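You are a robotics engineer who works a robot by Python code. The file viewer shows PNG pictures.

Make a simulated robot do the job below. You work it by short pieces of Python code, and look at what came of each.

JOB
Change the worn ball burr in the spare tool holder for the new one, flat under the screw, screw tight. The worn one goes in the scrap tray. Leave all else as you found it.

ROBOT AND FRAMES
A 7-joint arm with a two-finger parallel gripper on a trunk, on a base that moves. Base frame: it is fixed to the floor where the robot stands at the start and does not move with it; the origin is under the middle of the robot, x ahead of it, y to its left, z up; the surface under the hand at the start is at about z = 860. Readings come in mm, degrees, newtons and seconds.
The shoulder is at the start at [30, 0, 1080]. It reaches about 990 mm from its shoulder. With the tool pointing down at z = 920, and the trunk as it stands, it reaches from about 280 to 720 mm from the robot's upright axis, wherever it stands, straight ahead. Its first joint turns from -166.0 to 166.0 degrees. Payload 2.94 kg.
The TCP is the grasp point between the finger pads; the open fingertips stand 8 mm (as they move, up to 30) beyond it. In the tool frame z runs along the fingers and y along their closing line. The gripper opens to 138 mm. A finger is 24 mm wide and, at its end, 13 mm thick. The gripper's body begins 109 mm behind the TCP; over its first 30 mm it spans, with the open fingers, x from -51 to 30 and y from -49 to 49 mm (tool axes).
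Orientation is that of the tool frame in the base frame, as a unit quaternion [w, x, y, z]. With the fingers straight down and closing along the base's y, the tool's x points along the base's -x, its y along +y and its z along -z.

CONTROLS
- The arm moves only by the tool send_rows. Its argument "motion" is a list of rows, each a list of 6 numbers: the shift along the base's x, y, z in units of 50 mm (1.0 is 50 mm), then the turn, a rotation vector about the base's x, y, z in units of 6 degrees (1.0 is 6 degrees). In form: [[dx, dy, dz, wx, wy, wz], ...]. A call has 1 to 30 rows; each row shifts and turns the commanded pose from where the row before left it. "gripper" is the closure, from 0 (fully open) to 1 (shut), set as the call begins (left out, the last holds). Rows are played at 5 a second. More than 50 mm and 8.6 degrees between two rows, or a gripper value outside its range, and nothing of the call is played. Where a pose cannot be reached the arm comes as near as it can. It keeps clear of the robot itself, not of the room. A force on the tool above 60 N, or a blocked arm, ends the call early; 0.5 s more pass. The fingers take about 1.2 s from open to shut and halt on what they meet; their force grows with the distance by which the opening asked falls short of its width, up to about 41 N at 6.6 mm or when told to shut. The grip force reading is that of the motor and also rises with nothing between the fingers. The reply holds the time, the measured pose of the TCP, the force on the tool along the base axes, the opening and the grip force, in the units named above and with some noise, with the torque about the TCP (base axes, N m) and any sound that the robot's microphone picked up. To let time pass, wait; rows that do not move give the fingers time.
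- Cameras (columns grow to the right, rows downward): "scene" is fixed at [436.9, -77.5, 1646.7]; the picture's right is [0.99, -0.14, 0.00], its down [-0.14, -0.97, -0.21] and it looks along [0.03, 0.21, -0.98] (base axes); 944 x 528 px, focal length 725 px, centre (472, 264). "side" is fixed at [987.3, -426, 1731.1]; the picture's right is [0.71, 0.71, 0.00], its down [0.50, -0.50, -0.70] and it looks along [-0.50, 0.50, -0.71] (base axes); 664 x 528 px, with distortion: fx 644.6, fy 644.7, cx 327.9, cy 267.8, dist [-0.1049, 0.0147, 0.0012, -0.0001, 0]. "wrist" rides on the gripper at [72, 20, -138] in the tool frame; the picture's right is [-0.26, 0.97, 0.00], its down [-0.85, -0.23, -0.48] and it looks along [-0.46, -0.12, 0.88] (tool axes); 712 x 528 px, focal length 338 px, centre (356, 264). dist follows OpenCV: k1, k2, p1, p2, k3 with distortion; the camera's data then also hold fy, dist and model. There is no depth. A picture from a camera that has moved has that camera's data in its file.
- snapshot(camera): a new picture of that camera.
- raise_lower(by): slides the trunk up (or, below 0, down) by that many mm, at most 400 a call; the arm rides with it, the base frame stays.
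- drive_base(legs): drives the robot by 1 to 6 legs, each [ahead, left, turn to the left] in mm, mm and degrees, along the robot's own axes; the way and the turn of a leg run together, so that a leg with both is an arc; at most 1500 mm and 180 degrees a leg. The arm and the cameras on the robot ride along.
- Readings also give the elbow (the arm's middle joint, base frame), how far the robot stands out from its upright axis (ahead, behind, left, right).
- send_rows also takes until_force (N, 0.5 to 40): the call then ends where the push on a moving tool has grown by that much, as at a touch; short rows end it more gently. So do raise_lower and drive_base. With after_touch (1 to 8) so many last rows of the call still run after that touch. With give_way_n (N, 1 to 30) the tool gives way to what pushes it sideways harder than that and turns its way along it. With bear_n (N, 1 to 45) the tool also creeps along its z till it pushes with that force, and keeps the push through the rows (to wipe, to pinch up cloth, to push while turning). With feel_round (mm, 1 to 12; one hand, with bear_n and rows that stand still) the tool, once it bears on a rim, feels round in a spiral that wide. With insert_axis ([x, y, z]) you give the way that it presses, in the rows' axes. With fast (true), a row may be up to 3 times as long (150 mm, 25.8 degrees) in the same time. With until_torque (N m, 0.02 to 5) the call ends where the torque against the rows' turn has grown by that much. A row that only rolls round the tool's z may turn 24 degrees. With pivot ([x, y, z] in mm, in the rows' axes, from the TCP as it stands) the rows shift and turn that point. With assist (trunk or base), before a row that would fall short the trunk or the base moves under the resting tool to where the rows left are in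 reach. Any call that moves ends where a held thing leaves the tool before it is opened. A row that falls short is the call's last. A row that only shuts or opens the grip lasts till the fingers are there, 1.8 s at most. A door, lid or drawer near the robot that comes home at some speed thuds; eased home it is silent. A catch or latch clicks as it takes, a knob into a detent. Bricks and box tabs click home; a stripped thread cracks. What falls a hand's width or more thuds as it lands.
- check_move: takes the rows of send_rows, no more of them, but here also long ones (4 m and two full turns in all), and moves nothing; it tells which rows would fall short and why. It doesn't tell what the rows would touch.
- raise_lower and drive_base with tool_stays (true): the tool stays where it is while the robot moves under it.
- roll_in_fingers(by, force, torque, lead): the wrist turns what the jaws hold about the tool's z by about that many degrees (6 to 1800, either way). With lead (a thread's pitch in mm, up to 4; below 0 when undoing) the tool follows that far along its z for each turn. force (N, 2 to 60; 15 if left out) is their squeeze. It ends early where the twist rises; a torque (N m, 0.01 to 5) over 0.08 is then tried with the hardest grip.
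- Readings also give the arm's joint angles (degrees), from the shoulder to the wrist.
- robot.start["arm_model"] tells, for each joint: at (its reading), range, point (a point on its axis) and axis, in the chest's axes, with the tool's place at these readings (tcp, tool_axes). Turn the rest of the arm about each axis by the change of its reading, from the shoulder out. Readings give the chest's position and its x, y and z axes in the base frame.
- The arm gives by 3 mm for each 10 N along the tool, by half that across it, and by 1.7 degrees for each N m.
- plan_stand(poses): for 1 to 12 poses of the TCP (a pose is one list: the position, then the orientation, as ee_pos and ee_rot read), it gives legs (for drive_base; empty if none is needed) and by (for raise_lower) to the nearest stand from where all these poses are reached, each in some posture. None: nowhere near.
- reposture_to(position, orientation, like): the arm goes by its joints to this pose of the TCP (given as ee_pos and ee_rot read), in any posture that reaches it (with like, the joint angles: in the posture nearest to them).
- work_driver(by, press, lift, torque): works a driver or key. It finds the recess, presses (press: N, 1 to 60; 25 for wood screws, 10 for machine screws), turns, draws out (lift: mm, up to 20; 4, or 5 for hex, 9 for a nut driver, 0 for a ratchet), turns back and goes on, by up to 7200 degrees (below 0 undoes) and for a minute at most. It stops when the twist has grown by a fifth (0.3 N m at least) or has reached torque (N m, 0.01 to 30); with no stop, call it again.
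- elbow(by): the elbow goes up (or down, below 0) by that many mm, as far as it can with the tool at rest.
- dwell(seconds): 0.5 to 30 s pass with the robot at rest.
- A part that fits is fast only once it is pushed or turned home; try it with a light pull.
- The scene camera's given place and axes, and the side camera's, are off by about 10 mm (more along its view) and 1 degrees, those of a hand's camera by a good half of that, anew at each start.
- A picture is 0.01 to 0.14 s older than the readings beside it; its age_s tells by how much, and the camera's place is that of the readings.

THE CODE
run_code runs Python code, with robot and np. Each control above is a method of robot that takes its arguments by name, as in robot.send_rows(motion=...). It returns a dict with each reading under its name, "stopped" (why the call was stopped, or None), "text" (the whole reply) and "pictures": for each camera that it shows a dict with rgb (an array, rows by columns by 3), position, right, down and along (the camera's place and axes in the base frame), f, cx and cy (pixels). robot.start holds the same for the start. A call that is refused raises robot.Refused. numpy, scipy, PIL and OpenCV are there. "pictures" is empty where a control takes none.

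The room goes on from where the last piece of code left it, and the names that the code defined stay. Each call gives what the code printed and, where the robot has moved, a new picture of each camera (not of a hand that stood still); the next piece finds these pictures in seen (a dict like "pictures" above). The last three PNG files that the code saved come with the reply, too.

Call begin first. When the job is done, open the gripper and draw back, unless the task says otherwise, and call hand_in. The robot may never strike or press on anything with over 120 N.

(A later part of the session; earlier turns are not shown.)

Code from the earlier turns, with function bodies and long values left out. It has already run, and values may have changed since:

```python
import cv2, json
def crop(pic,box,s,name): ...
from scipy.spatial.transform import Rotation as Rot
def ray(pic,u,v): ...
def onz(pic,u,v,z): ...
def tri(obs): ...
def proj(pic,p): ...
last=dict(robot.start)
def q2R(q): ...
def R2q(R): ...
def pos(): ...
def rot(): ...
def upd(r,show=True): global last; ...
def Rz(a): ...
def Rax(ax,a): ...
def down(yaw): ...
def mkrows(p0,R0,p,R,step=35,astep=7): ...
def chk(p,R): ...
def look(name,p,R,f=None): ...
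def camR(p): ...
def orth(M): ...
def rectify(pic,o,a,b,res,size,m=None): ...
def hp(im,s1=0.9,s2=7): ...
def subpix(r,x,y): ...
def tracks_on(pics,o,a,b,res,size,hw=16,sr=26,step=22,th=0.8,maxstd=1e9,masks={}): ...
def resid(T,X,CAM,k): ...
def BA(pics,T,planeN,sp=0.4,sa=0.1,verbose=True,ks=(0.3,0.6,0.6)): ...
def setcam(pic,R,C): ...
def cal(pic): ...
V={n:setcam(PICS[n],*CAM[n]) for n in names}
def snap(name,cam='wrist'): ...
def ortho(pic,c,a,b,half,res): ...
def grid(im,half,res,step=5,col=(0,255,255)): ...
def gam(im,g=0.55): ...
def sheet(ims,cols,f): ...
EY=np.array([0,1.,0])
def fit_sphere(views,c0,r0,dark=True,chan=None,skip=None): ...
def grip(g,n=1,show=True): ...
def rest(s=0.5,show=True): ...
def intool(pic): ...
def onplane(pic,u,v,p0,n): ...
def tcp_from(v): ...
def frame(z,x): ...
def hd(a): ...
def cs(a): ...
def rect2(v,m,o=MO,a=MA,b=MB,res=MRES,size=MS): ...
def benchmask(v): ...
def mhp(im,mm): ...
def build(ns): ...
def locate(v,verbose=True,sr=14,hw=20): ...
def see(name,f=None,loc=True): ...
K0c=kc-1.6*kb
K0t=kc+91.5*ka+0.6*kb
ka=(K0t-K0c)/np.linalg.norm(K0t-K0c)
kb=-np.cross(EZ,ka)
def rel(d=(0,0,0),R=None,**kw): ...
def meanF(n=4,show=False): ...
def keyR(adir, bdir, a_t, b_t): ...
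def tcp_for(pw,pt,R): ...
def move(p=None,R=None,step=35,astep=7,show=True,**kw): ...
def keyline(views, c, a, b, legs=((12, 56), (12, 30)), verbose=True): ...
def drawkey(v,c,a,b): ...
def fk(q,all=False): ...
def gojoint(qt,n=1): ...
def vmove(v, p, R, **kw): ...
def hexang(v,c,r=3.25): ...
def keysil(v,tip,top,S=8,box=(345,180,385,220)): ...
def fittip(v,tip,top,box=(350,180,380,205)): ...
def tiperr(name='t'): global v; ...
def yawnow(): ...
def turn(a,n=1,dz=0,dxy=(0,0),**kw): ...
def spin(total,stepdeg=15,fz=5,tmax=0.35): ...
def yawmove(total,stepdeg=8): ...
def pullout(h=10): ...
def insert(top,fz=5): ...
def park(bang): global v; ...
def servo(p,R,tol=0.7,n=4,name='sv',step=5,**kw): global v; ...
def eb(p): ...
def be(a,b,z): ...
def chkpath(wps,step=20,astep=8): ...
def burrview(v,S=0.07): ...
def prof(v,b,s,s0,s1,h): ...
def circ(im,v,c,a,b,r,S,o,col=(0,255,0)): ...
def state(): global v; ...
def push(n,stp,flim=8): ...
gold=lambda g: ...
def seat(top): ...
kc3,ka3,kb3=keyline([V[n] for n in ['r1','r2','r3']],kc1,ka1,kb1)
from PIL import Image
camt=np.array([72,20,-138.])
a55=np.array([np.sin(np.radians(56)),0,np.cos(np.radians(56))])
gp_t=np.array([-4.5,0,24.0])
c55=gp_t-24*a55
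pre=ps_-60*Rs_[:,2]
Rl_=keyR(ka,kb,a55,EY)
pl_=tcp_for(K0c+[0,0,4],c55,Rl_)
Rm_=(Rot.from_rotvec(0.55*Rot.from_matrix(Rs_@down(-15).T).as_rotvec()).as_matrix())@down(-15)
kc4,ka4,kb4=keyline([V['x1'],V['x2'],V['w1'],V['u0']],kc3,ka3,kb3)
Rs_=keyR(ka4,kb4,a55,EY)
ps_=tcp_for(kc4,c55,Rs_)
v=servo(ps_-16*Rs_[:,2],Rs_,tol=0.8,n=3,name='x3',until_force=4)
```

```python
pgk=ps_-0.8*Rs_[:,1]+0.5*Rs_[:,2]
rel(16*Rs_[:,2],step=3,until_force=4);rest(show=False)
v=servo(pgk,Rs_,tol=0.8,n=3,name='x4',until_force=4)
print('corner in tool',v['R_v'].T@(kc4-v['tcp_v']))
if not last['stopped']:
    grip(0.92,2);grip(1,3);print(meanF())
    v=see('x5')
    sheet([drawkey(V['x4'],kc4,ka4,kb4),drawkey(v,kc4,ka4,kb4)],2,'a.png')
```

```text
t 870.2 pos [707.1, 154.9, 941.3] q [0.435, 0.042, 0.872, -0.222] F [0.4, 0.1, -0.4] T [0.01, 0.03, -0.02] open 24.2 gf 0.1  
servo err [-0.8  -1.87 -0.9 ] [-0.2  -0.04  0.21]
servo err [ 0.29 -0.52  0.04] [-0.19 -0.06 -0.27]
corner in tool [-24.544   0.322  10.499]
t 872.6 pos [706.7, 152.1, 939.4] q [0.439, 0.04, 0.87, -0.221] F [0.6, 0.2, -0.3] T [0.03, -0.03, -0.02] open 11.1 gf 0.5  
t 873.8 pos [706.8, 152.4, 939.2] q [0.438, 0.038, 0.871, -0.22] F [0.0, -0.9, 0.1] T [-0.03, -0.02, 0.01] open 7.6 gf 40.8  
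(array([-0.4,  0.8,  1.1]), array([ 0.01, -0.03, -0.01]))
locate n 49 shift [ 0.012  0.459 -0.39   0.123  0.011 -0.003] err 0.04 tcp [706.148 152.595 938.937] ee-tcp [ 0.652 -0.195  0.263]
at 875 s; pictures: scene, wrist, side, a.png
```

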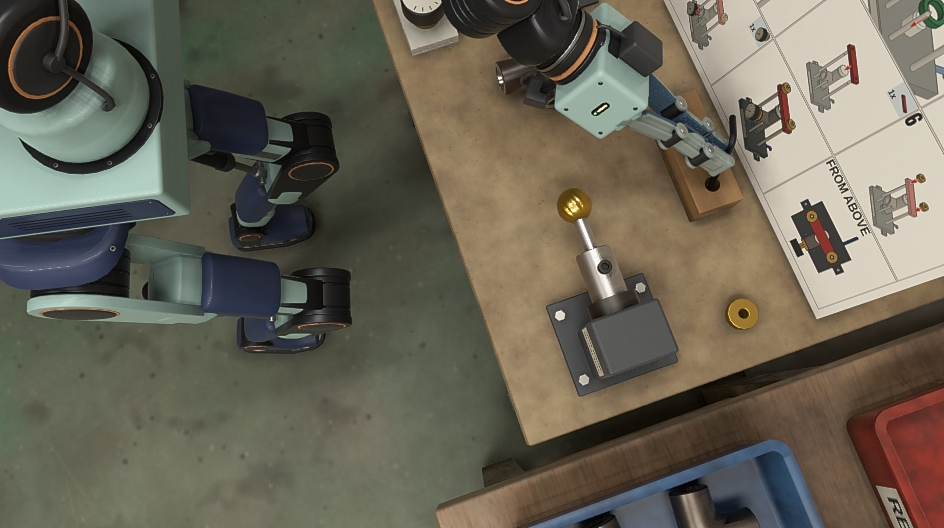

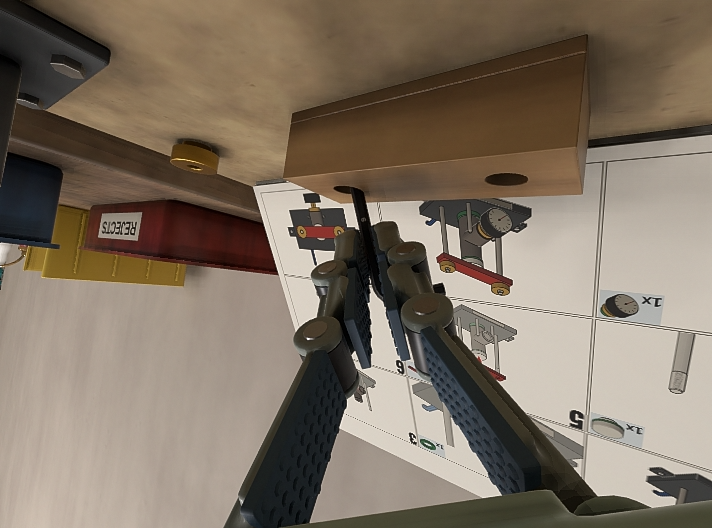

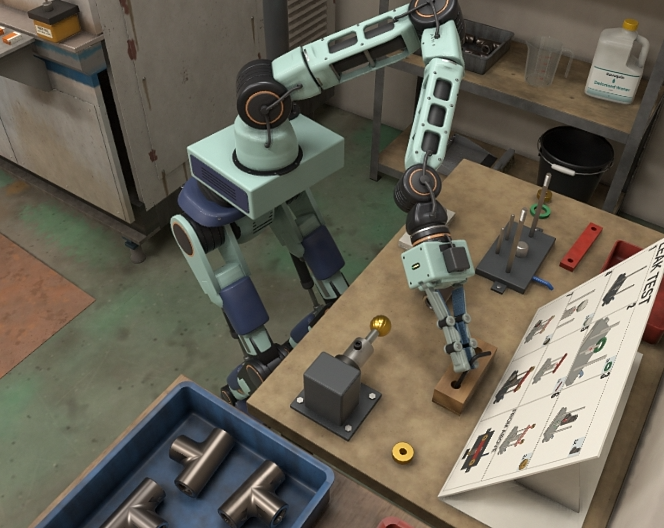

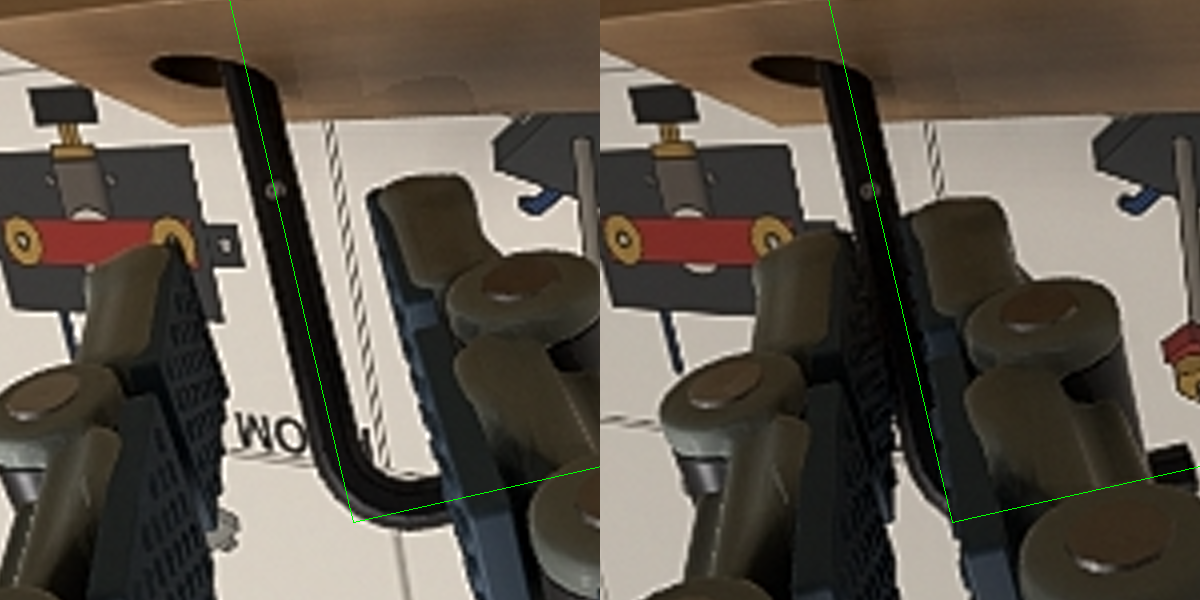

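```python
kc_t2=v['R_v'].T@(kc4-v['tcp_v']);ka_t2=v['R_v'].T@ka4;kb_t2=v['R_v'].T@kb4;print(kc_t2,ka_t2,kb_t2)
rel(-10*ka4-0.5*kb4,step=2,until_force=4)
if not last['stopped']:
    rel(-28*ka4-2*kb4,step=4,until_force=4)
if not last['stopped']:
    rel([-25,5,60],step=10,until_force=5);rest(show=False)
print(last['joint angles'],last['elbow'])
v=see('x6')
tw=lambda v:(v['tcp_v']+v['R_v']@kc_t2,v['R_v']@ka_t2,v['R_v']@kb_t2)
sheet([drawkey(v,*tw(v))],1,'a.png')
```

```text
[-24.563  -0.048  10.719] [ 0.831 -0.003  0.557] [-0.001  1.     0.006]
t 876.3 pos [706.7, 156.1, 947.8] q [0.436, 0.039, 0.871, -0.222] F [0.4, -0.3, -1.2] T [0.0, 0.01, -0.01] open 7.6 gf 41.0  
t 878.3 pos [708.1, 163.5, 975.0] q [0.436, 0.038, 0.872, -0.22] F [-0.4, 0.6, -0.7] T [0.01, 0.0, 0.02] open 7.6 gf 40.1  
t 881.2 pos [683.1, 167.4, 1036.3] q [0.436, 0.038, 0.872, -0.22] F [1.1, -0.2, -0.2] T [-0.04, -0.03, -0.01] open 7.6 gf 41.2  
[-61.0, 43.8, -79.2, 123.4, -46.7, -15.5, 65.1] [249.7, 492.6, 1338.3]
locate n 18 shift [ 0.435 -0.56   0.537  0.143 -0.049 -0.1  ] err 0.04 tcp [ 683.805  167.906 1035.793] ee-tcp [-0.205 -0.406  0.407]
at 882 s; pictures: scene, wrist, side, a.png
```

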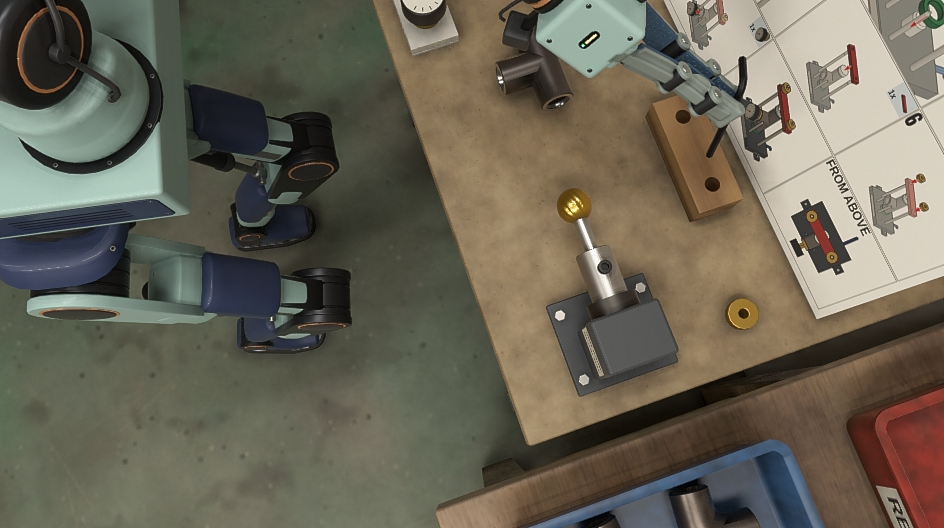

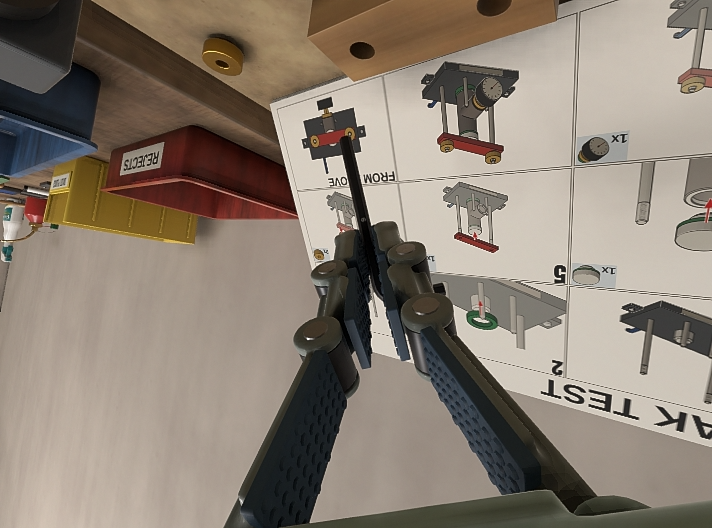

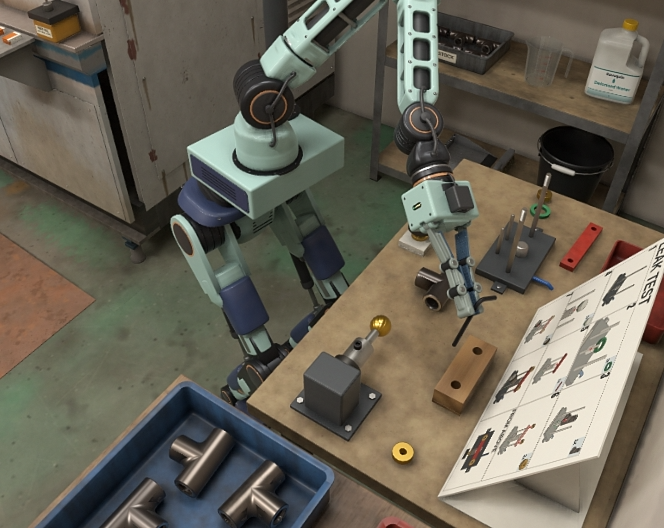

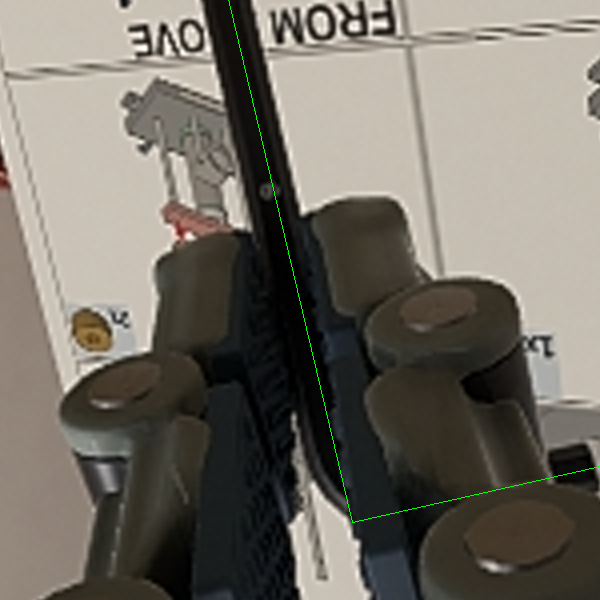

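```python
move([655,185,1070],Rm_,step=15,astep=5);print(last['joint angles'],last['elbow'])
move([590,220,1125],down(-15),step=15,astep=5);print(last['joint angles'],last['elbow'])
Rl_=keyR(ka,kb,ka_t2,kb_t2);pl_=tcp_for(K0c+[0,0,4],kc_t2,Rl_);print(Rl_.round(3),pl_)
move([510,330,1130],down(40),step=20,astep=6);print(last['joint angles'],last['elbow'])
chkpath([([490,600,1110],down(77.6)),(pl_+[0,0,120],Rl_),(pl_,Rl_)],step=40,astep=8)
print(last['stands out'],last['robot x, y, heading'])
```

```text
t 883.4 pos [653.0, 184.1, 1068.5] q [0.245, 0.092, 0.955, -0.137] F [-0.6, -0.1, 0.4] T [0.01, 0.03, -0.01] open 7.6 gf 40.7  
[-16.3, 13.1, -21.5, 104.6, -19.2, 36.3, 20.0] [207.7, 308.1, 1427.0]
t 885.3 pos [593.4, 220.3, 1126.2] q [0.0, 0.129, 0.992, 0.004] F [0.2, 0.5, -0.9] T [0.02, 0.0, 0.0] open 7.6 gf 40.7  
[-4.6, 19.6, -16.7, 78.5, 6.0, 82.8, 2.7] [250.7, 293.2, 1409.2]
[[-0.178 -0.976 -0.125]
 [-0.811  0.217 -0.543]
 [ 0.557  0.005 -0.83 ]] [505.765 623.678 889.784]
t 887.8 pos [509.9, 332.8, 1130.5] q [0.001, -0.34, 0.94, -0.003] F [0.1, 0.3, 0.3] T [-0.02, -0.02, 0.01] open 7.6 gf 40.6  
[-11.6, 5.0, -5.4, 96.2, 0.2, 78.7, -33.9] [164.1, 299.5, 1432.7]
15 every row is in reach
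[496.0, 283.0, 283.0, 283.0] [68.3, 289.4, -0.3]
at 888 s; pictures: scene, wrist, side
```

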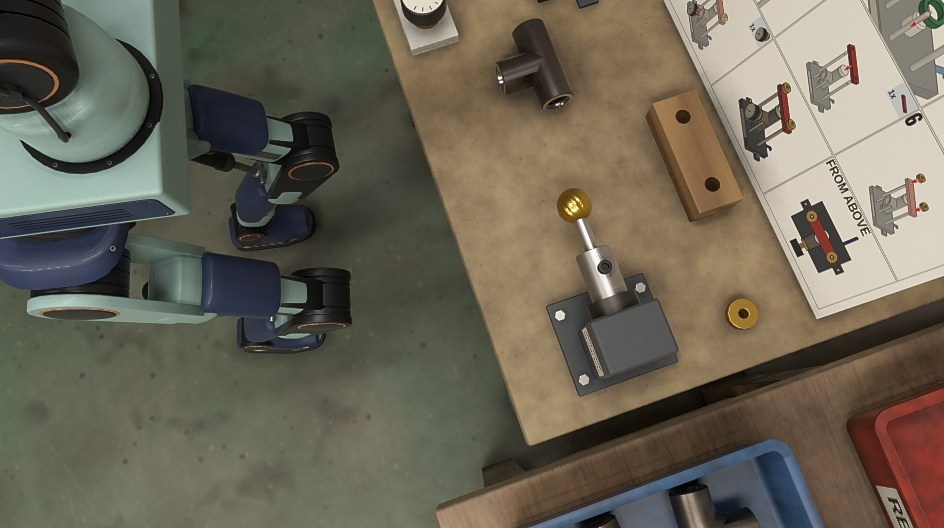

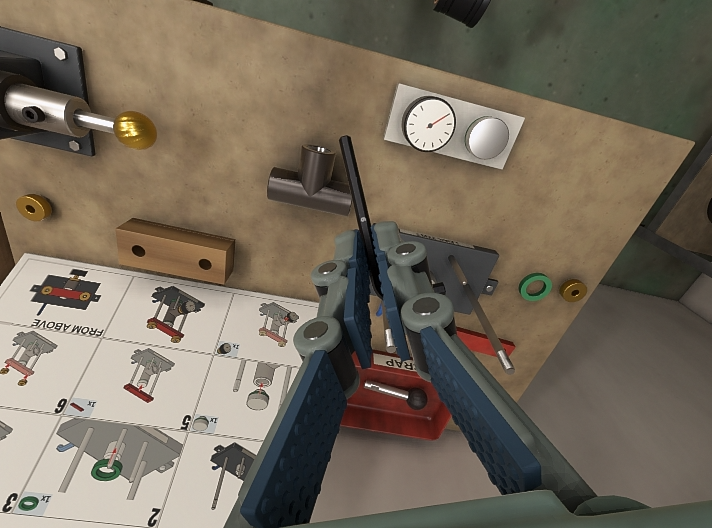

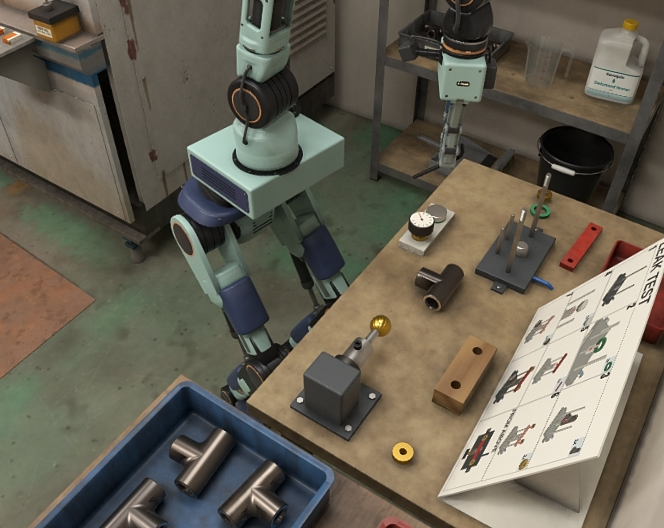

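```python
s=seen['side']
def ray(s,u,w):
    d=np.array(s['along'])+(u-s['cx'])/s['f']*np.array(s['right'])+(w-s['cy'])/s['f']*np.array(s['down']);return d
for u,w in [(374,178),(588,215),(600,215)]:
    d=ray(s,u,w);p=np.array(s['position']);print(u,w,(p+d*(0-p[2])/d[2]).round(0))
move([490,580,1110],down(77.6),step=22,astep=6);rest(show=False);print(last['joint angles'],last['elbow'])
v=see('x7')
im=v['rgb'].copy()
f=lambda p:tuple(np.round(proj(v,p)).astype(int).tolist())
cv2.line(im,f(K0c),f(K0t),(0,255,0),2);cv2.line(im,f(K0c),f(K0c+32*kb),(0,255,0),2)
Image.fromarray(im).save('a.png')
```

```text
374 178 [-471. 1310.   -0.]
588 215 [ 315. 1749.    0.]
600 215 [ 350. 1784.    0.]
t 890.6 pos [487.8, 579.5, 1110.4] q [0.0, -0.625, 0.781, 0.002] F [0.4, -0.3, 0.1] T [0.01, -0.01, -0.01] open 7.6 gf 40.6  
[-28.6, 17.2, 10.6, 84.3, -2.9, 78.9, -38.3] [215.0, 360.1, 1415.0]
locate n 189 shift [-0.873 -1.415  1.337  0.104 -0.068  0.004] err 0.07 tcp [ 486.623  577.706 1109.876] ee-tcp [1.177 1.894 0.224]
at 891 s; pictures: scene, wrist, side, a.png
```

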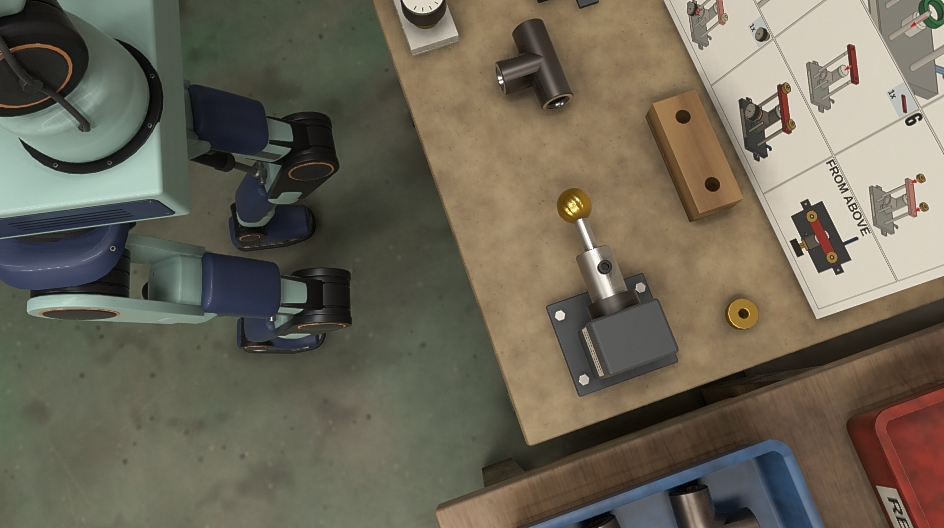

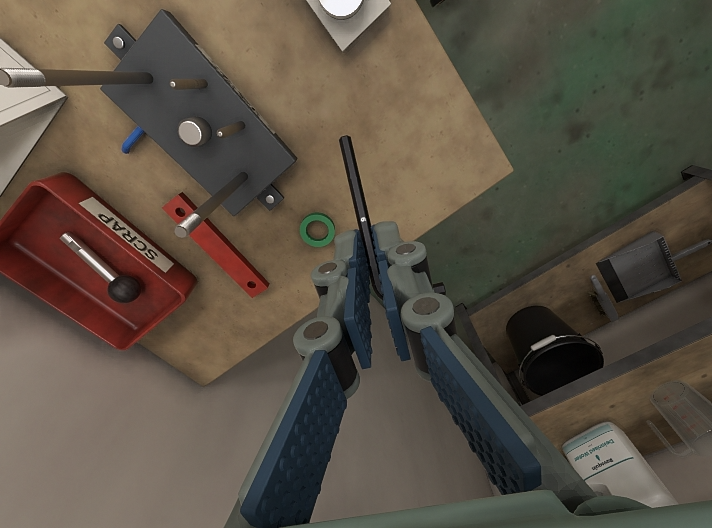

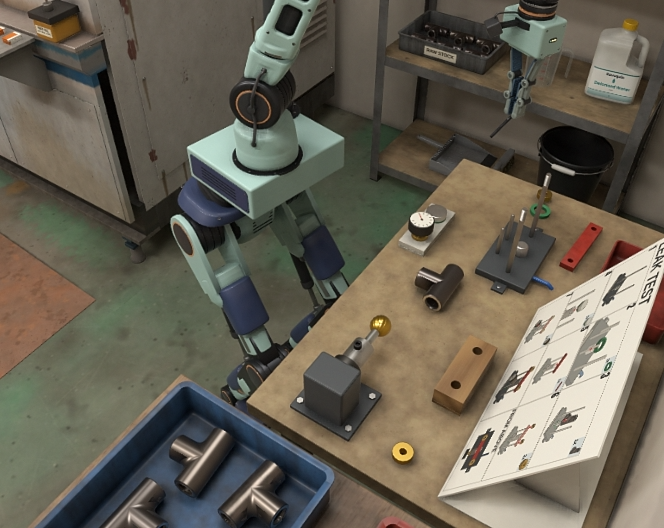

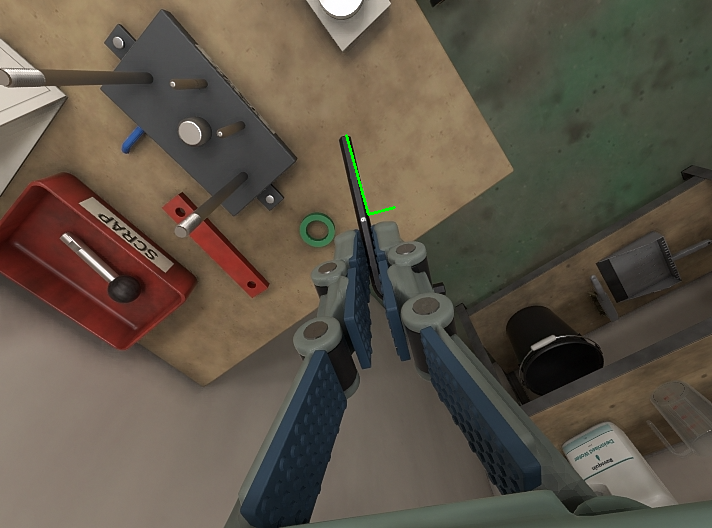

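```python
move(pl_+[0,0,120],Rl_,step=15,astep=5);print(last['joint angles'],last['elbow'])
move(pl_+[0,0,25],Rl_,step=12,astep=5,until_force=5);rest(show=False);print(last['joint angles'],last['elbow'])
v=servo(pl_+[0,0,25],Rl_,tol=1.0,n=2,name='x8',until_force=4)
c_,a_,b_=tw(v);print('key corner',c_,'a',a_,'b',b_,'tip',c_+91.5*a_)
print('finger corner z',[(v['tcp_v']+v['R_v']@np.array([-11.5,y,29.5]))[2].round(1) for y in (-4,4)])
im=cv2.resize(v['rgb'],None,fx=2,fy=2,interpolation=cv2.INTER_CUBIC)
f=lambda p:tuple(np.round(proj(v,p)*2+0.5).astype(int).tolist())
cv2.line(im,f(c_),f(c_+91.5*a_),(255,0,0),1);cv2.line(im,f(c_),f(c_+32*b_),(255,0,0),1)
cv2.line(im,f(K0c),f(K0t),(0,255,0),1);cv2.line(im,f(K0c),f(K0c+32*kb),(0,255,0),1)
Image.fromarray(im[100:760,400:1100]).save('a.png')
```

```text
t 893.2 pos [507.0, 623.4, 1010.9] q [-0.228, -0.6, 0.746, -0.18] F [0.3, -0.2, -0.3] T [0.03, -0.01, -0.02] open 7.6 gf 41.2  
[-45.7, 52.5, 4.6, 49.2, -19.7, 108.2, -29.6] [309.7, 507.5, 1275.7]
t 897.5 pos [504.8, 621.7, 914.0] q [-0.227, -0.6, 0.746, -0.179] F [0.0, -0.2, 0.0] T [0.0, -0.01, -0.03] open 7.6 gf 39.9  
[-45.3, 56.6, 4.8, 57.5, -19.3, 96.2, -25.8] [319.5, 518.5, 1252.5]
servo err [0.53 3.15 0.93] [-0.4   0.08 -0.04]
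servo err [-0.01  0.47 -0.44] [ 0.12 -0.   -0.04]
key corner [508.83  637.263 892.616] a [-0.214 -0.977  0.002] b [-0.977  0.214 -0.   ] tip [489.265 547.879 892.796]
finger corner z [np.float64(884.3), np.float64(884.4)]
at 899 s; pictures: scene, wrist, side, a.png
```

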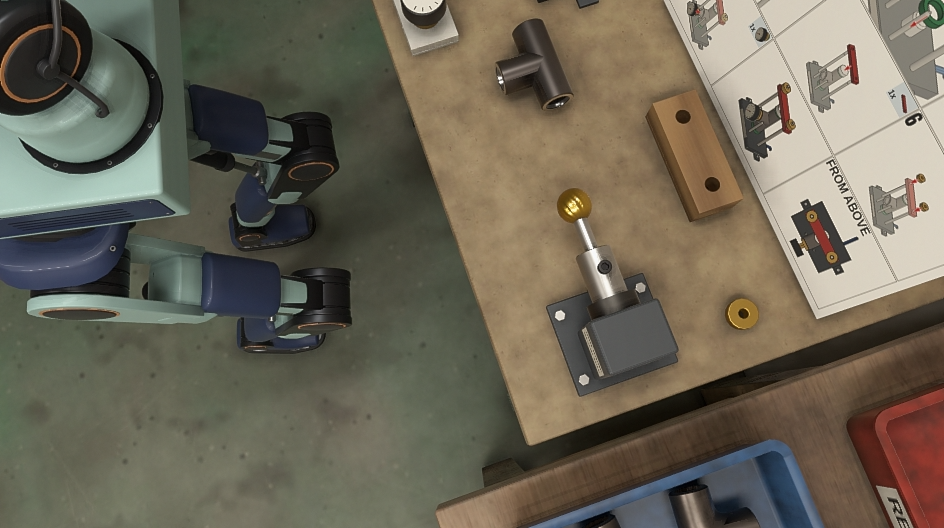

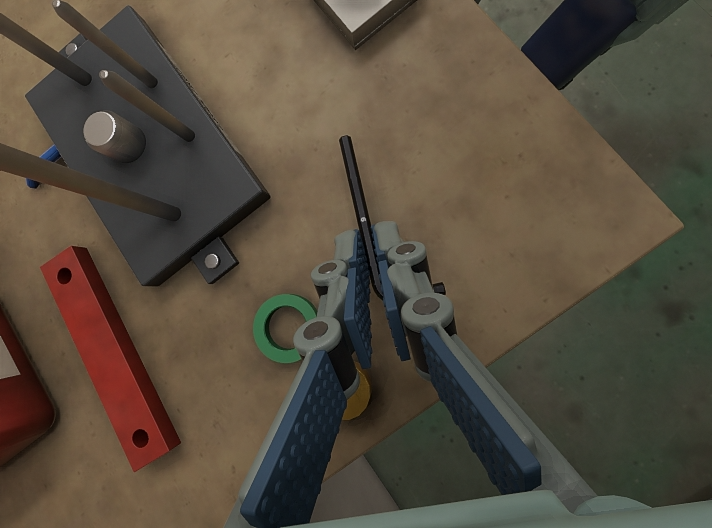

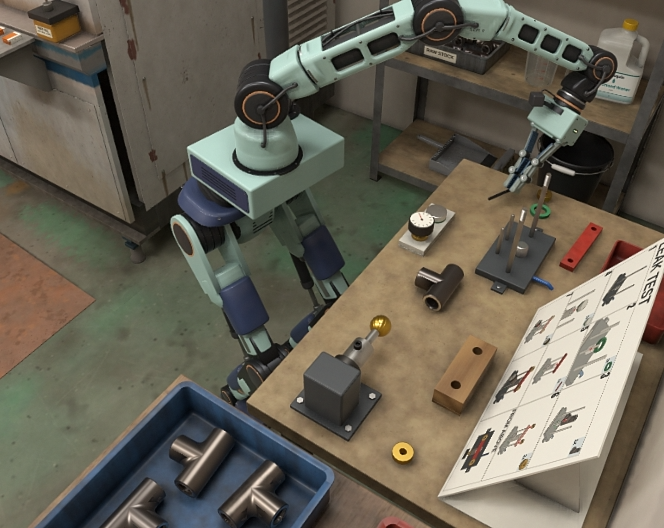

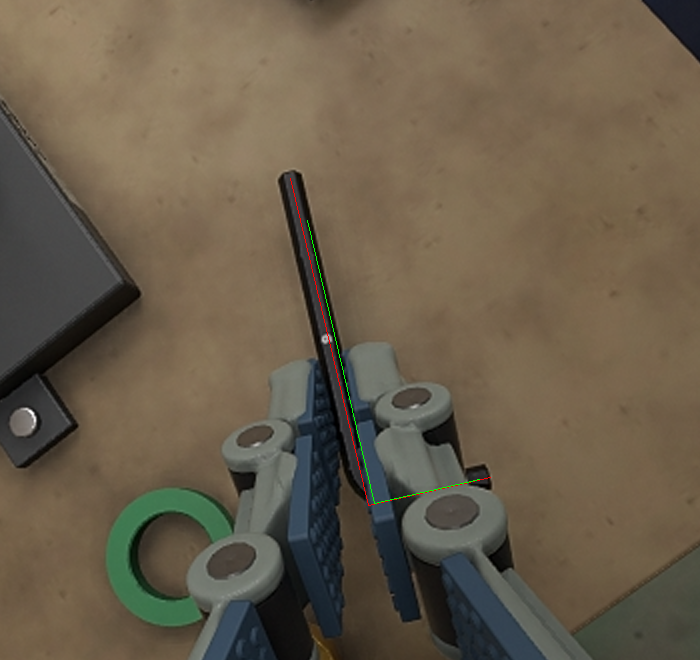

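```python
rel([0,0,-18],step=4,until_force=3);rest(show=False)
for i in range(12):
    rel([0,0,-1],show=False);F,Tq=meanF(3);print(pos(),F)
    if F[2]>1.5: break
v=see('x9');c_,a_,b_=tw(v);print('key corner',c_)
if c_[2]<870:
    rel([0,0,1.0],show=False)
    grip(0.92,3);grip(0.86,3)
    v=see('x10')
    rel(-25*rot()[:,2]+[0,0,10],step=5,until_force=4)
    rel([0,0,60],step=12);rest(show=False)
    v=see('x11')
    im=cv2.resize(v['rgb'],None,fx=2,fy=2,interpolation=cv2.INTER_CUBIC)
    f=lambda p:tuple(np.round(proj(v,p)*2+0.5).astype(int).tolist())
    cv2.line(im,f(K0c),f(K0t),(0,255,0),1);cv2.line(im,f(K0c),f(K0c+32*kb),(0,255,0),1)
    Image.fromarray(im[100:760,400:1100]).save('a.png')
```

```text
t 900.5 pos [504.9, 625.0, 896.9] q [-0.231, -0.598, 0.745, -0.182] F [0.5, 0.2, 0.0] T [0.0, -0.04, 0.01] open 7.6 gf 40.6  
[505.2 624.3 895. ] [-0.6 -0.8 -0.3]
[503.5 624.4 894.3] [ 0.3 -0.2 -0.4]
[504.7 624.8 893.6] [ 0.7 -0.1 -0.3]
[504.5 624.2 891.6] [-0.1 -0.4  0.2]
[505.4 623.3 891.3] [-0.2  0.2  0.2]
[505.9 622.2 889.6] [-0.4 -0.3 -0.1]
[505.9 622.2 889. ] [-0.2 -0.5  1.2]
[505.6 622.2 889. ] [ 2.  -0.6  4.9]
locate n 118 shift [-0.476 -0.557  1.864  0.022 -0.021  0.019] err 0.15 tcp [505.365 622.947 890.217] ee-tcp [ 0.235 -0.747 -1.217]
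key corner [508.493 636.979 867.599]
t 912.4 pos [505.5, 624.2, 890.6] q [-0.229, -0.599, 0.745, -0.181] F [-0.8, 0.9, 1.7] T [0.0, 0.01, -0.01] open 10.7 gf 0.1  
t 913.4 pos [505.6, 624.2, 891.1] q [-0.229, -0.599, 0.746, -0.182] F [-0.2, 0.6, 3.5] T [-0.01, -0.01, 0.02] open 19.0 gf 0.0  
locate n 116 shift [-0.976 -1.896  1.695  0.017 -0.09  -0.043] err 0.14 tcp [505.18  623.206 891.31 ] ee-tcp [ 0.42   0.994 -0.21 ]
t 915.2 pos [508.2, 637.7, 919.8] q [-0.229, -0.599, 0.745, -0.182] F [0.5, -0.9, -0.8] T [0.01, 0.03, 0.0] open 19.0 gf 0.0  
t 916.6 pos [507.6, 636.8, 978.2] q [-0.229, -0.6, 0.745, -0.181] F [0.6, 0.6, 0.0] T [-0.03, 0.03, 0.0] open 19.0 gf 0.0  
locate n 204 shift [ 0.17  -1.834  1.446  0.078 -0.094  0.016] err 0.09 tcp [506.864 637.156 978.952] ee-tcp [ 0.736 -0.356 -1.152]
at 917 s; pictures: scene, wrist, side, a.png
```

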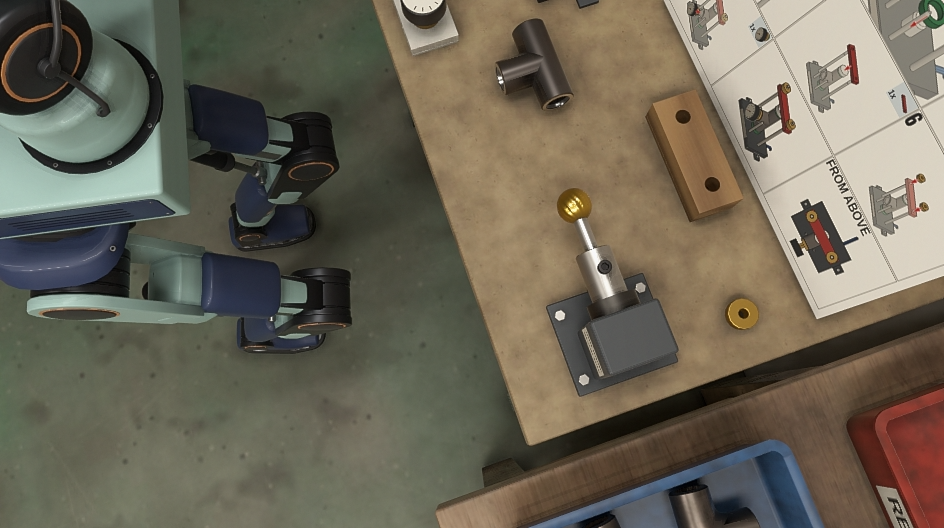

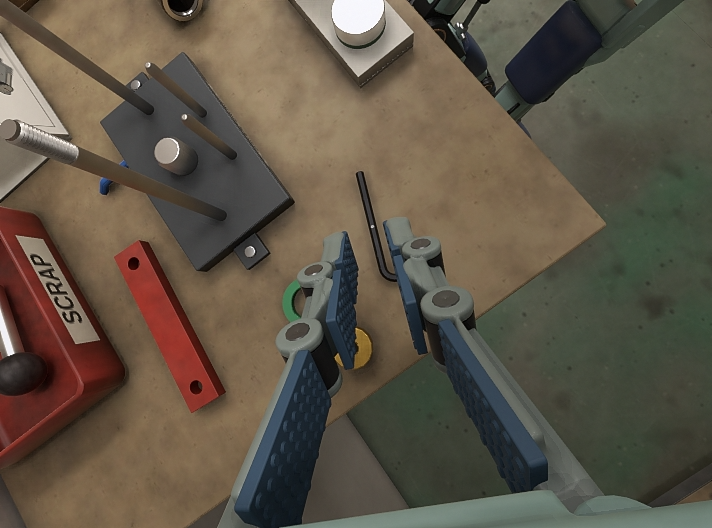

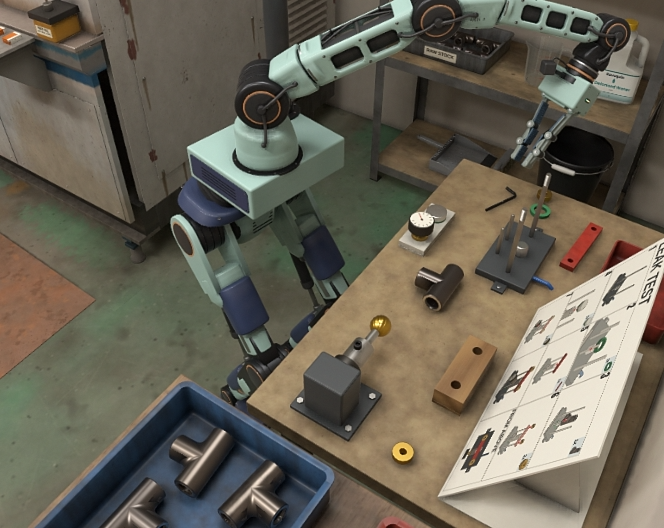

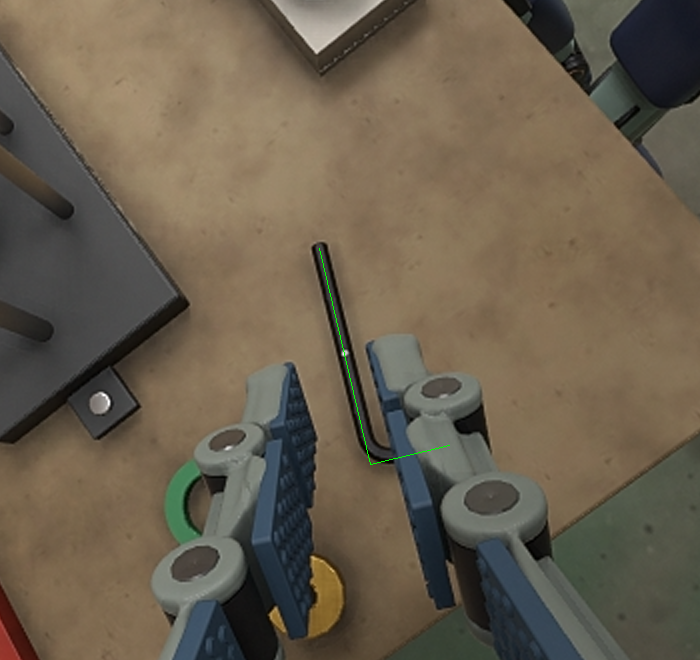

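```python
move([480,570,1120],down(77.6),step=18,astep=5)
move([490,320,1160],down(15),step=25,astep=7)
grip(0.0,3);rest()
print(last['joint angles'],last['opening'])
S0=robot.start['pictures']
for cam,fn in (('side','a.png'),('scene','b.png')):
    r=robot.snapshot(camera=cam);now=r['pictures'][cam]['rgb'];old=S0[cam]['rgb']
    d=(np.abs(now.astype(int)-old.astype(int))*3).clip(0,255)
    if cam=='side': Image.fromarray(np.hstack([old,now,d]).astype(np.uint8)).save(fn)
    else: Image.fromarray(np.vstack([old,now,d]).astype(np.uint8)).save(fn)
```

```text
t 919.4 pos [477.6, 568.9, 1121.4] q [-0.002, -0.626, 0.78, 0.0] F [-0.2, 0.7, -0.3] T [-0.04, 0.02, 0.02] open 19.0 gf 0.1  
t 922.2 pos [491.9, 322.3, 1160.8] q [0.0, -0.132, 0.991, 0.002] F [0.1, 0.5, 0.3] T [0.02, 0.0, -0.01] open 19.0 gf 0.0  
t 923.9 pos [491.9, 322.6, 1160.8] q [-0.001, -0.13, 0.992, 0.0] F [-0.7, 0.2, -0.7] T [-0.02, -0.02, 0.04] open 137.8 gf 0.1  
t 924.4 pos [491.9, 322.6, 1160.8] q [-0.001, -0.13, 0.992, 0.0] F [0.8, 0.1, -0.1] T [-0.05, 0.01, 0.01] open 137.8 gf 0.1  
[-11.9, 1.9, -6.9, 94.9, 0.3, 83.3, -10.4] 137.8
at 924 s; pictures: scene, wrist, side, a.png, b.png
```

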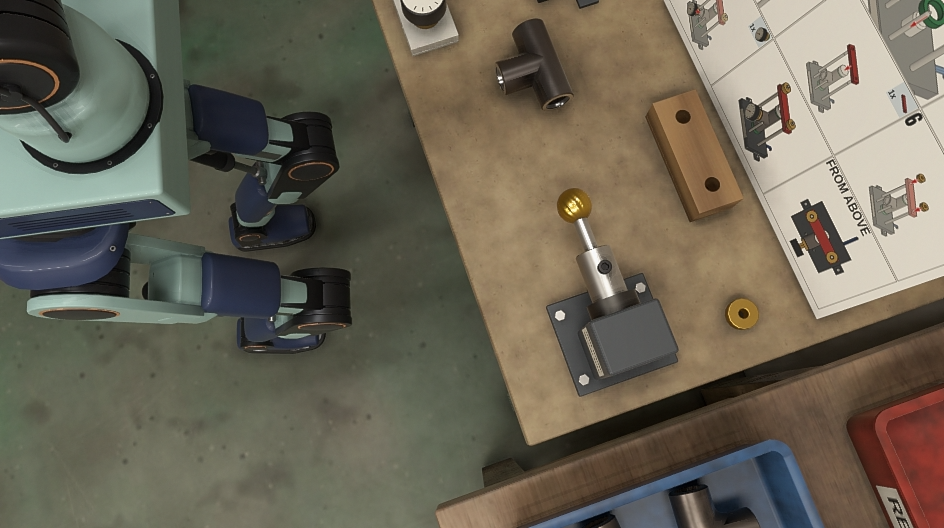

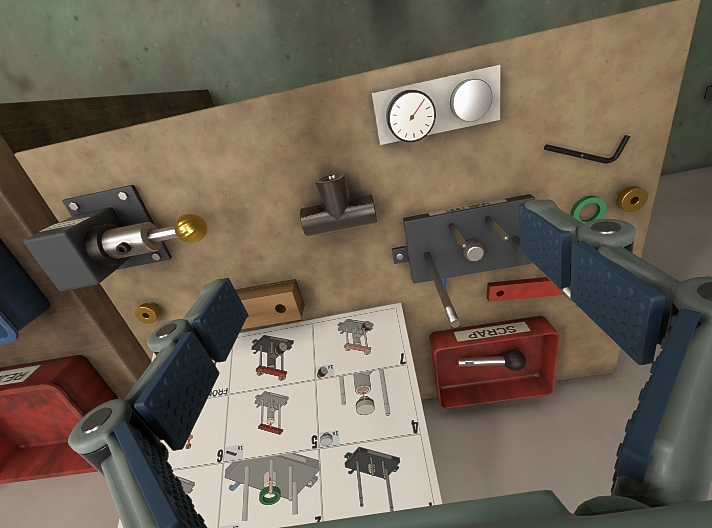

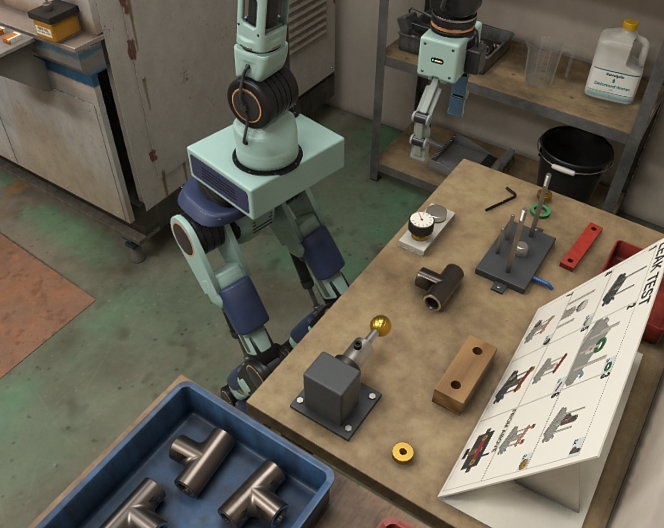

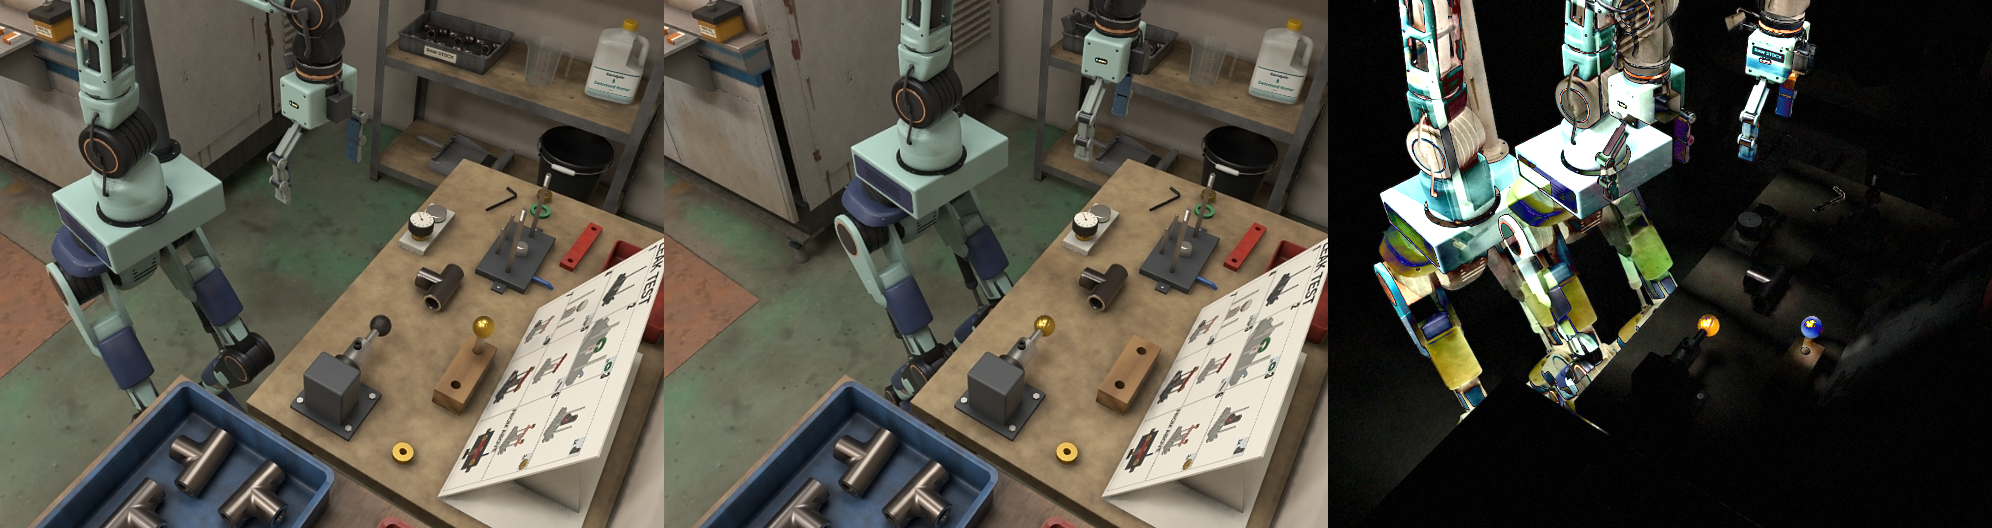

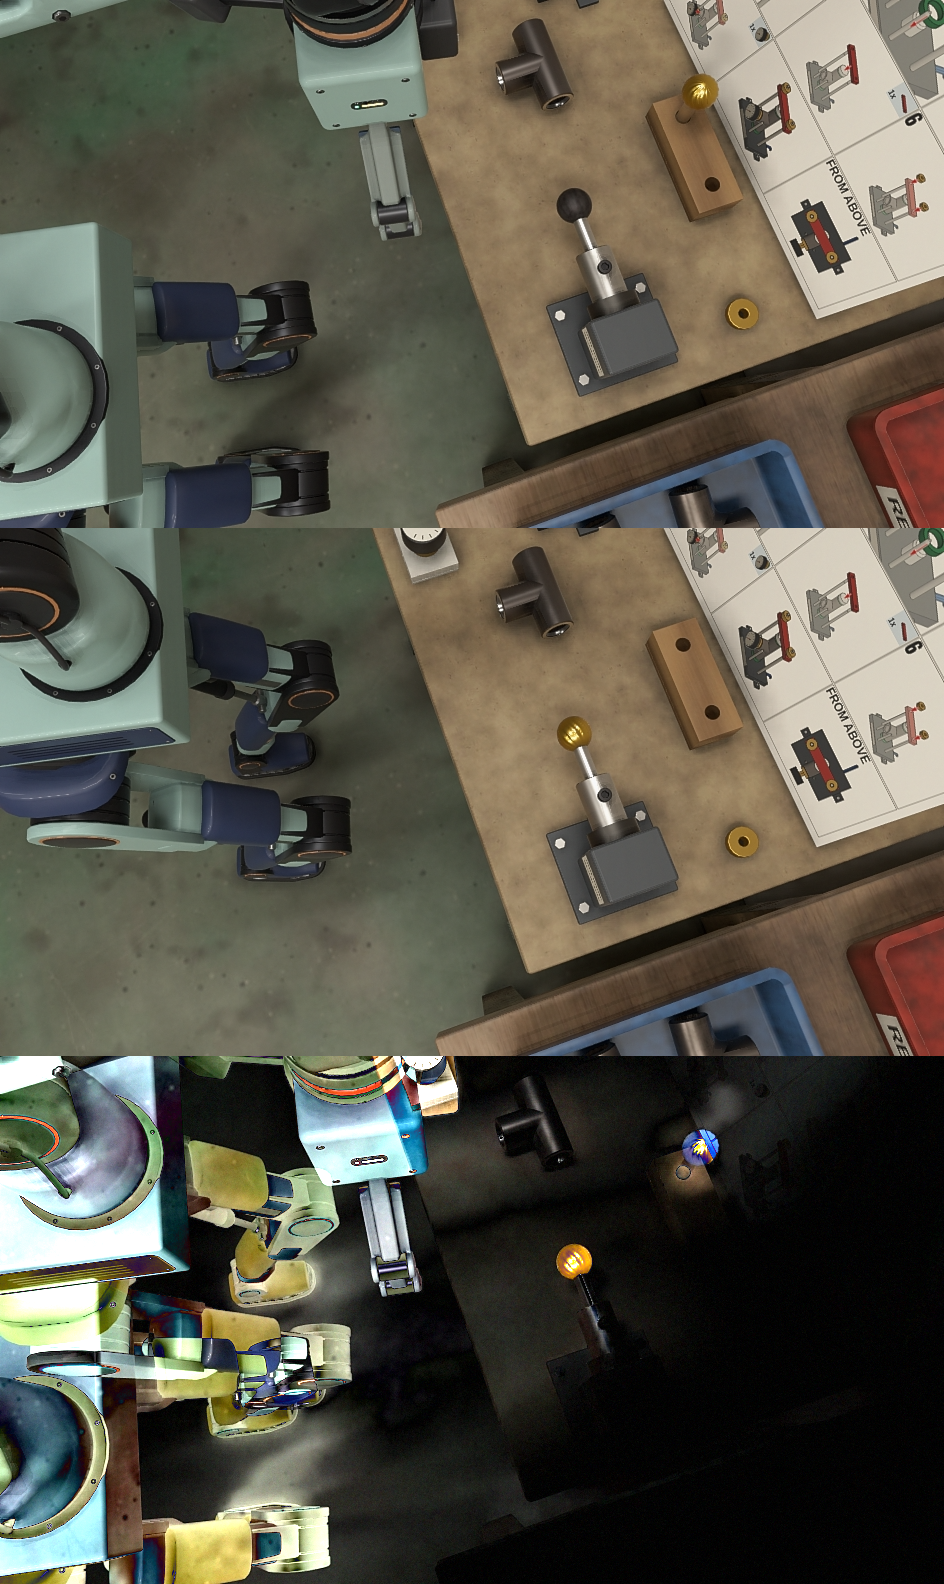

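Request:
hand_in()

```text
Handed in.
```

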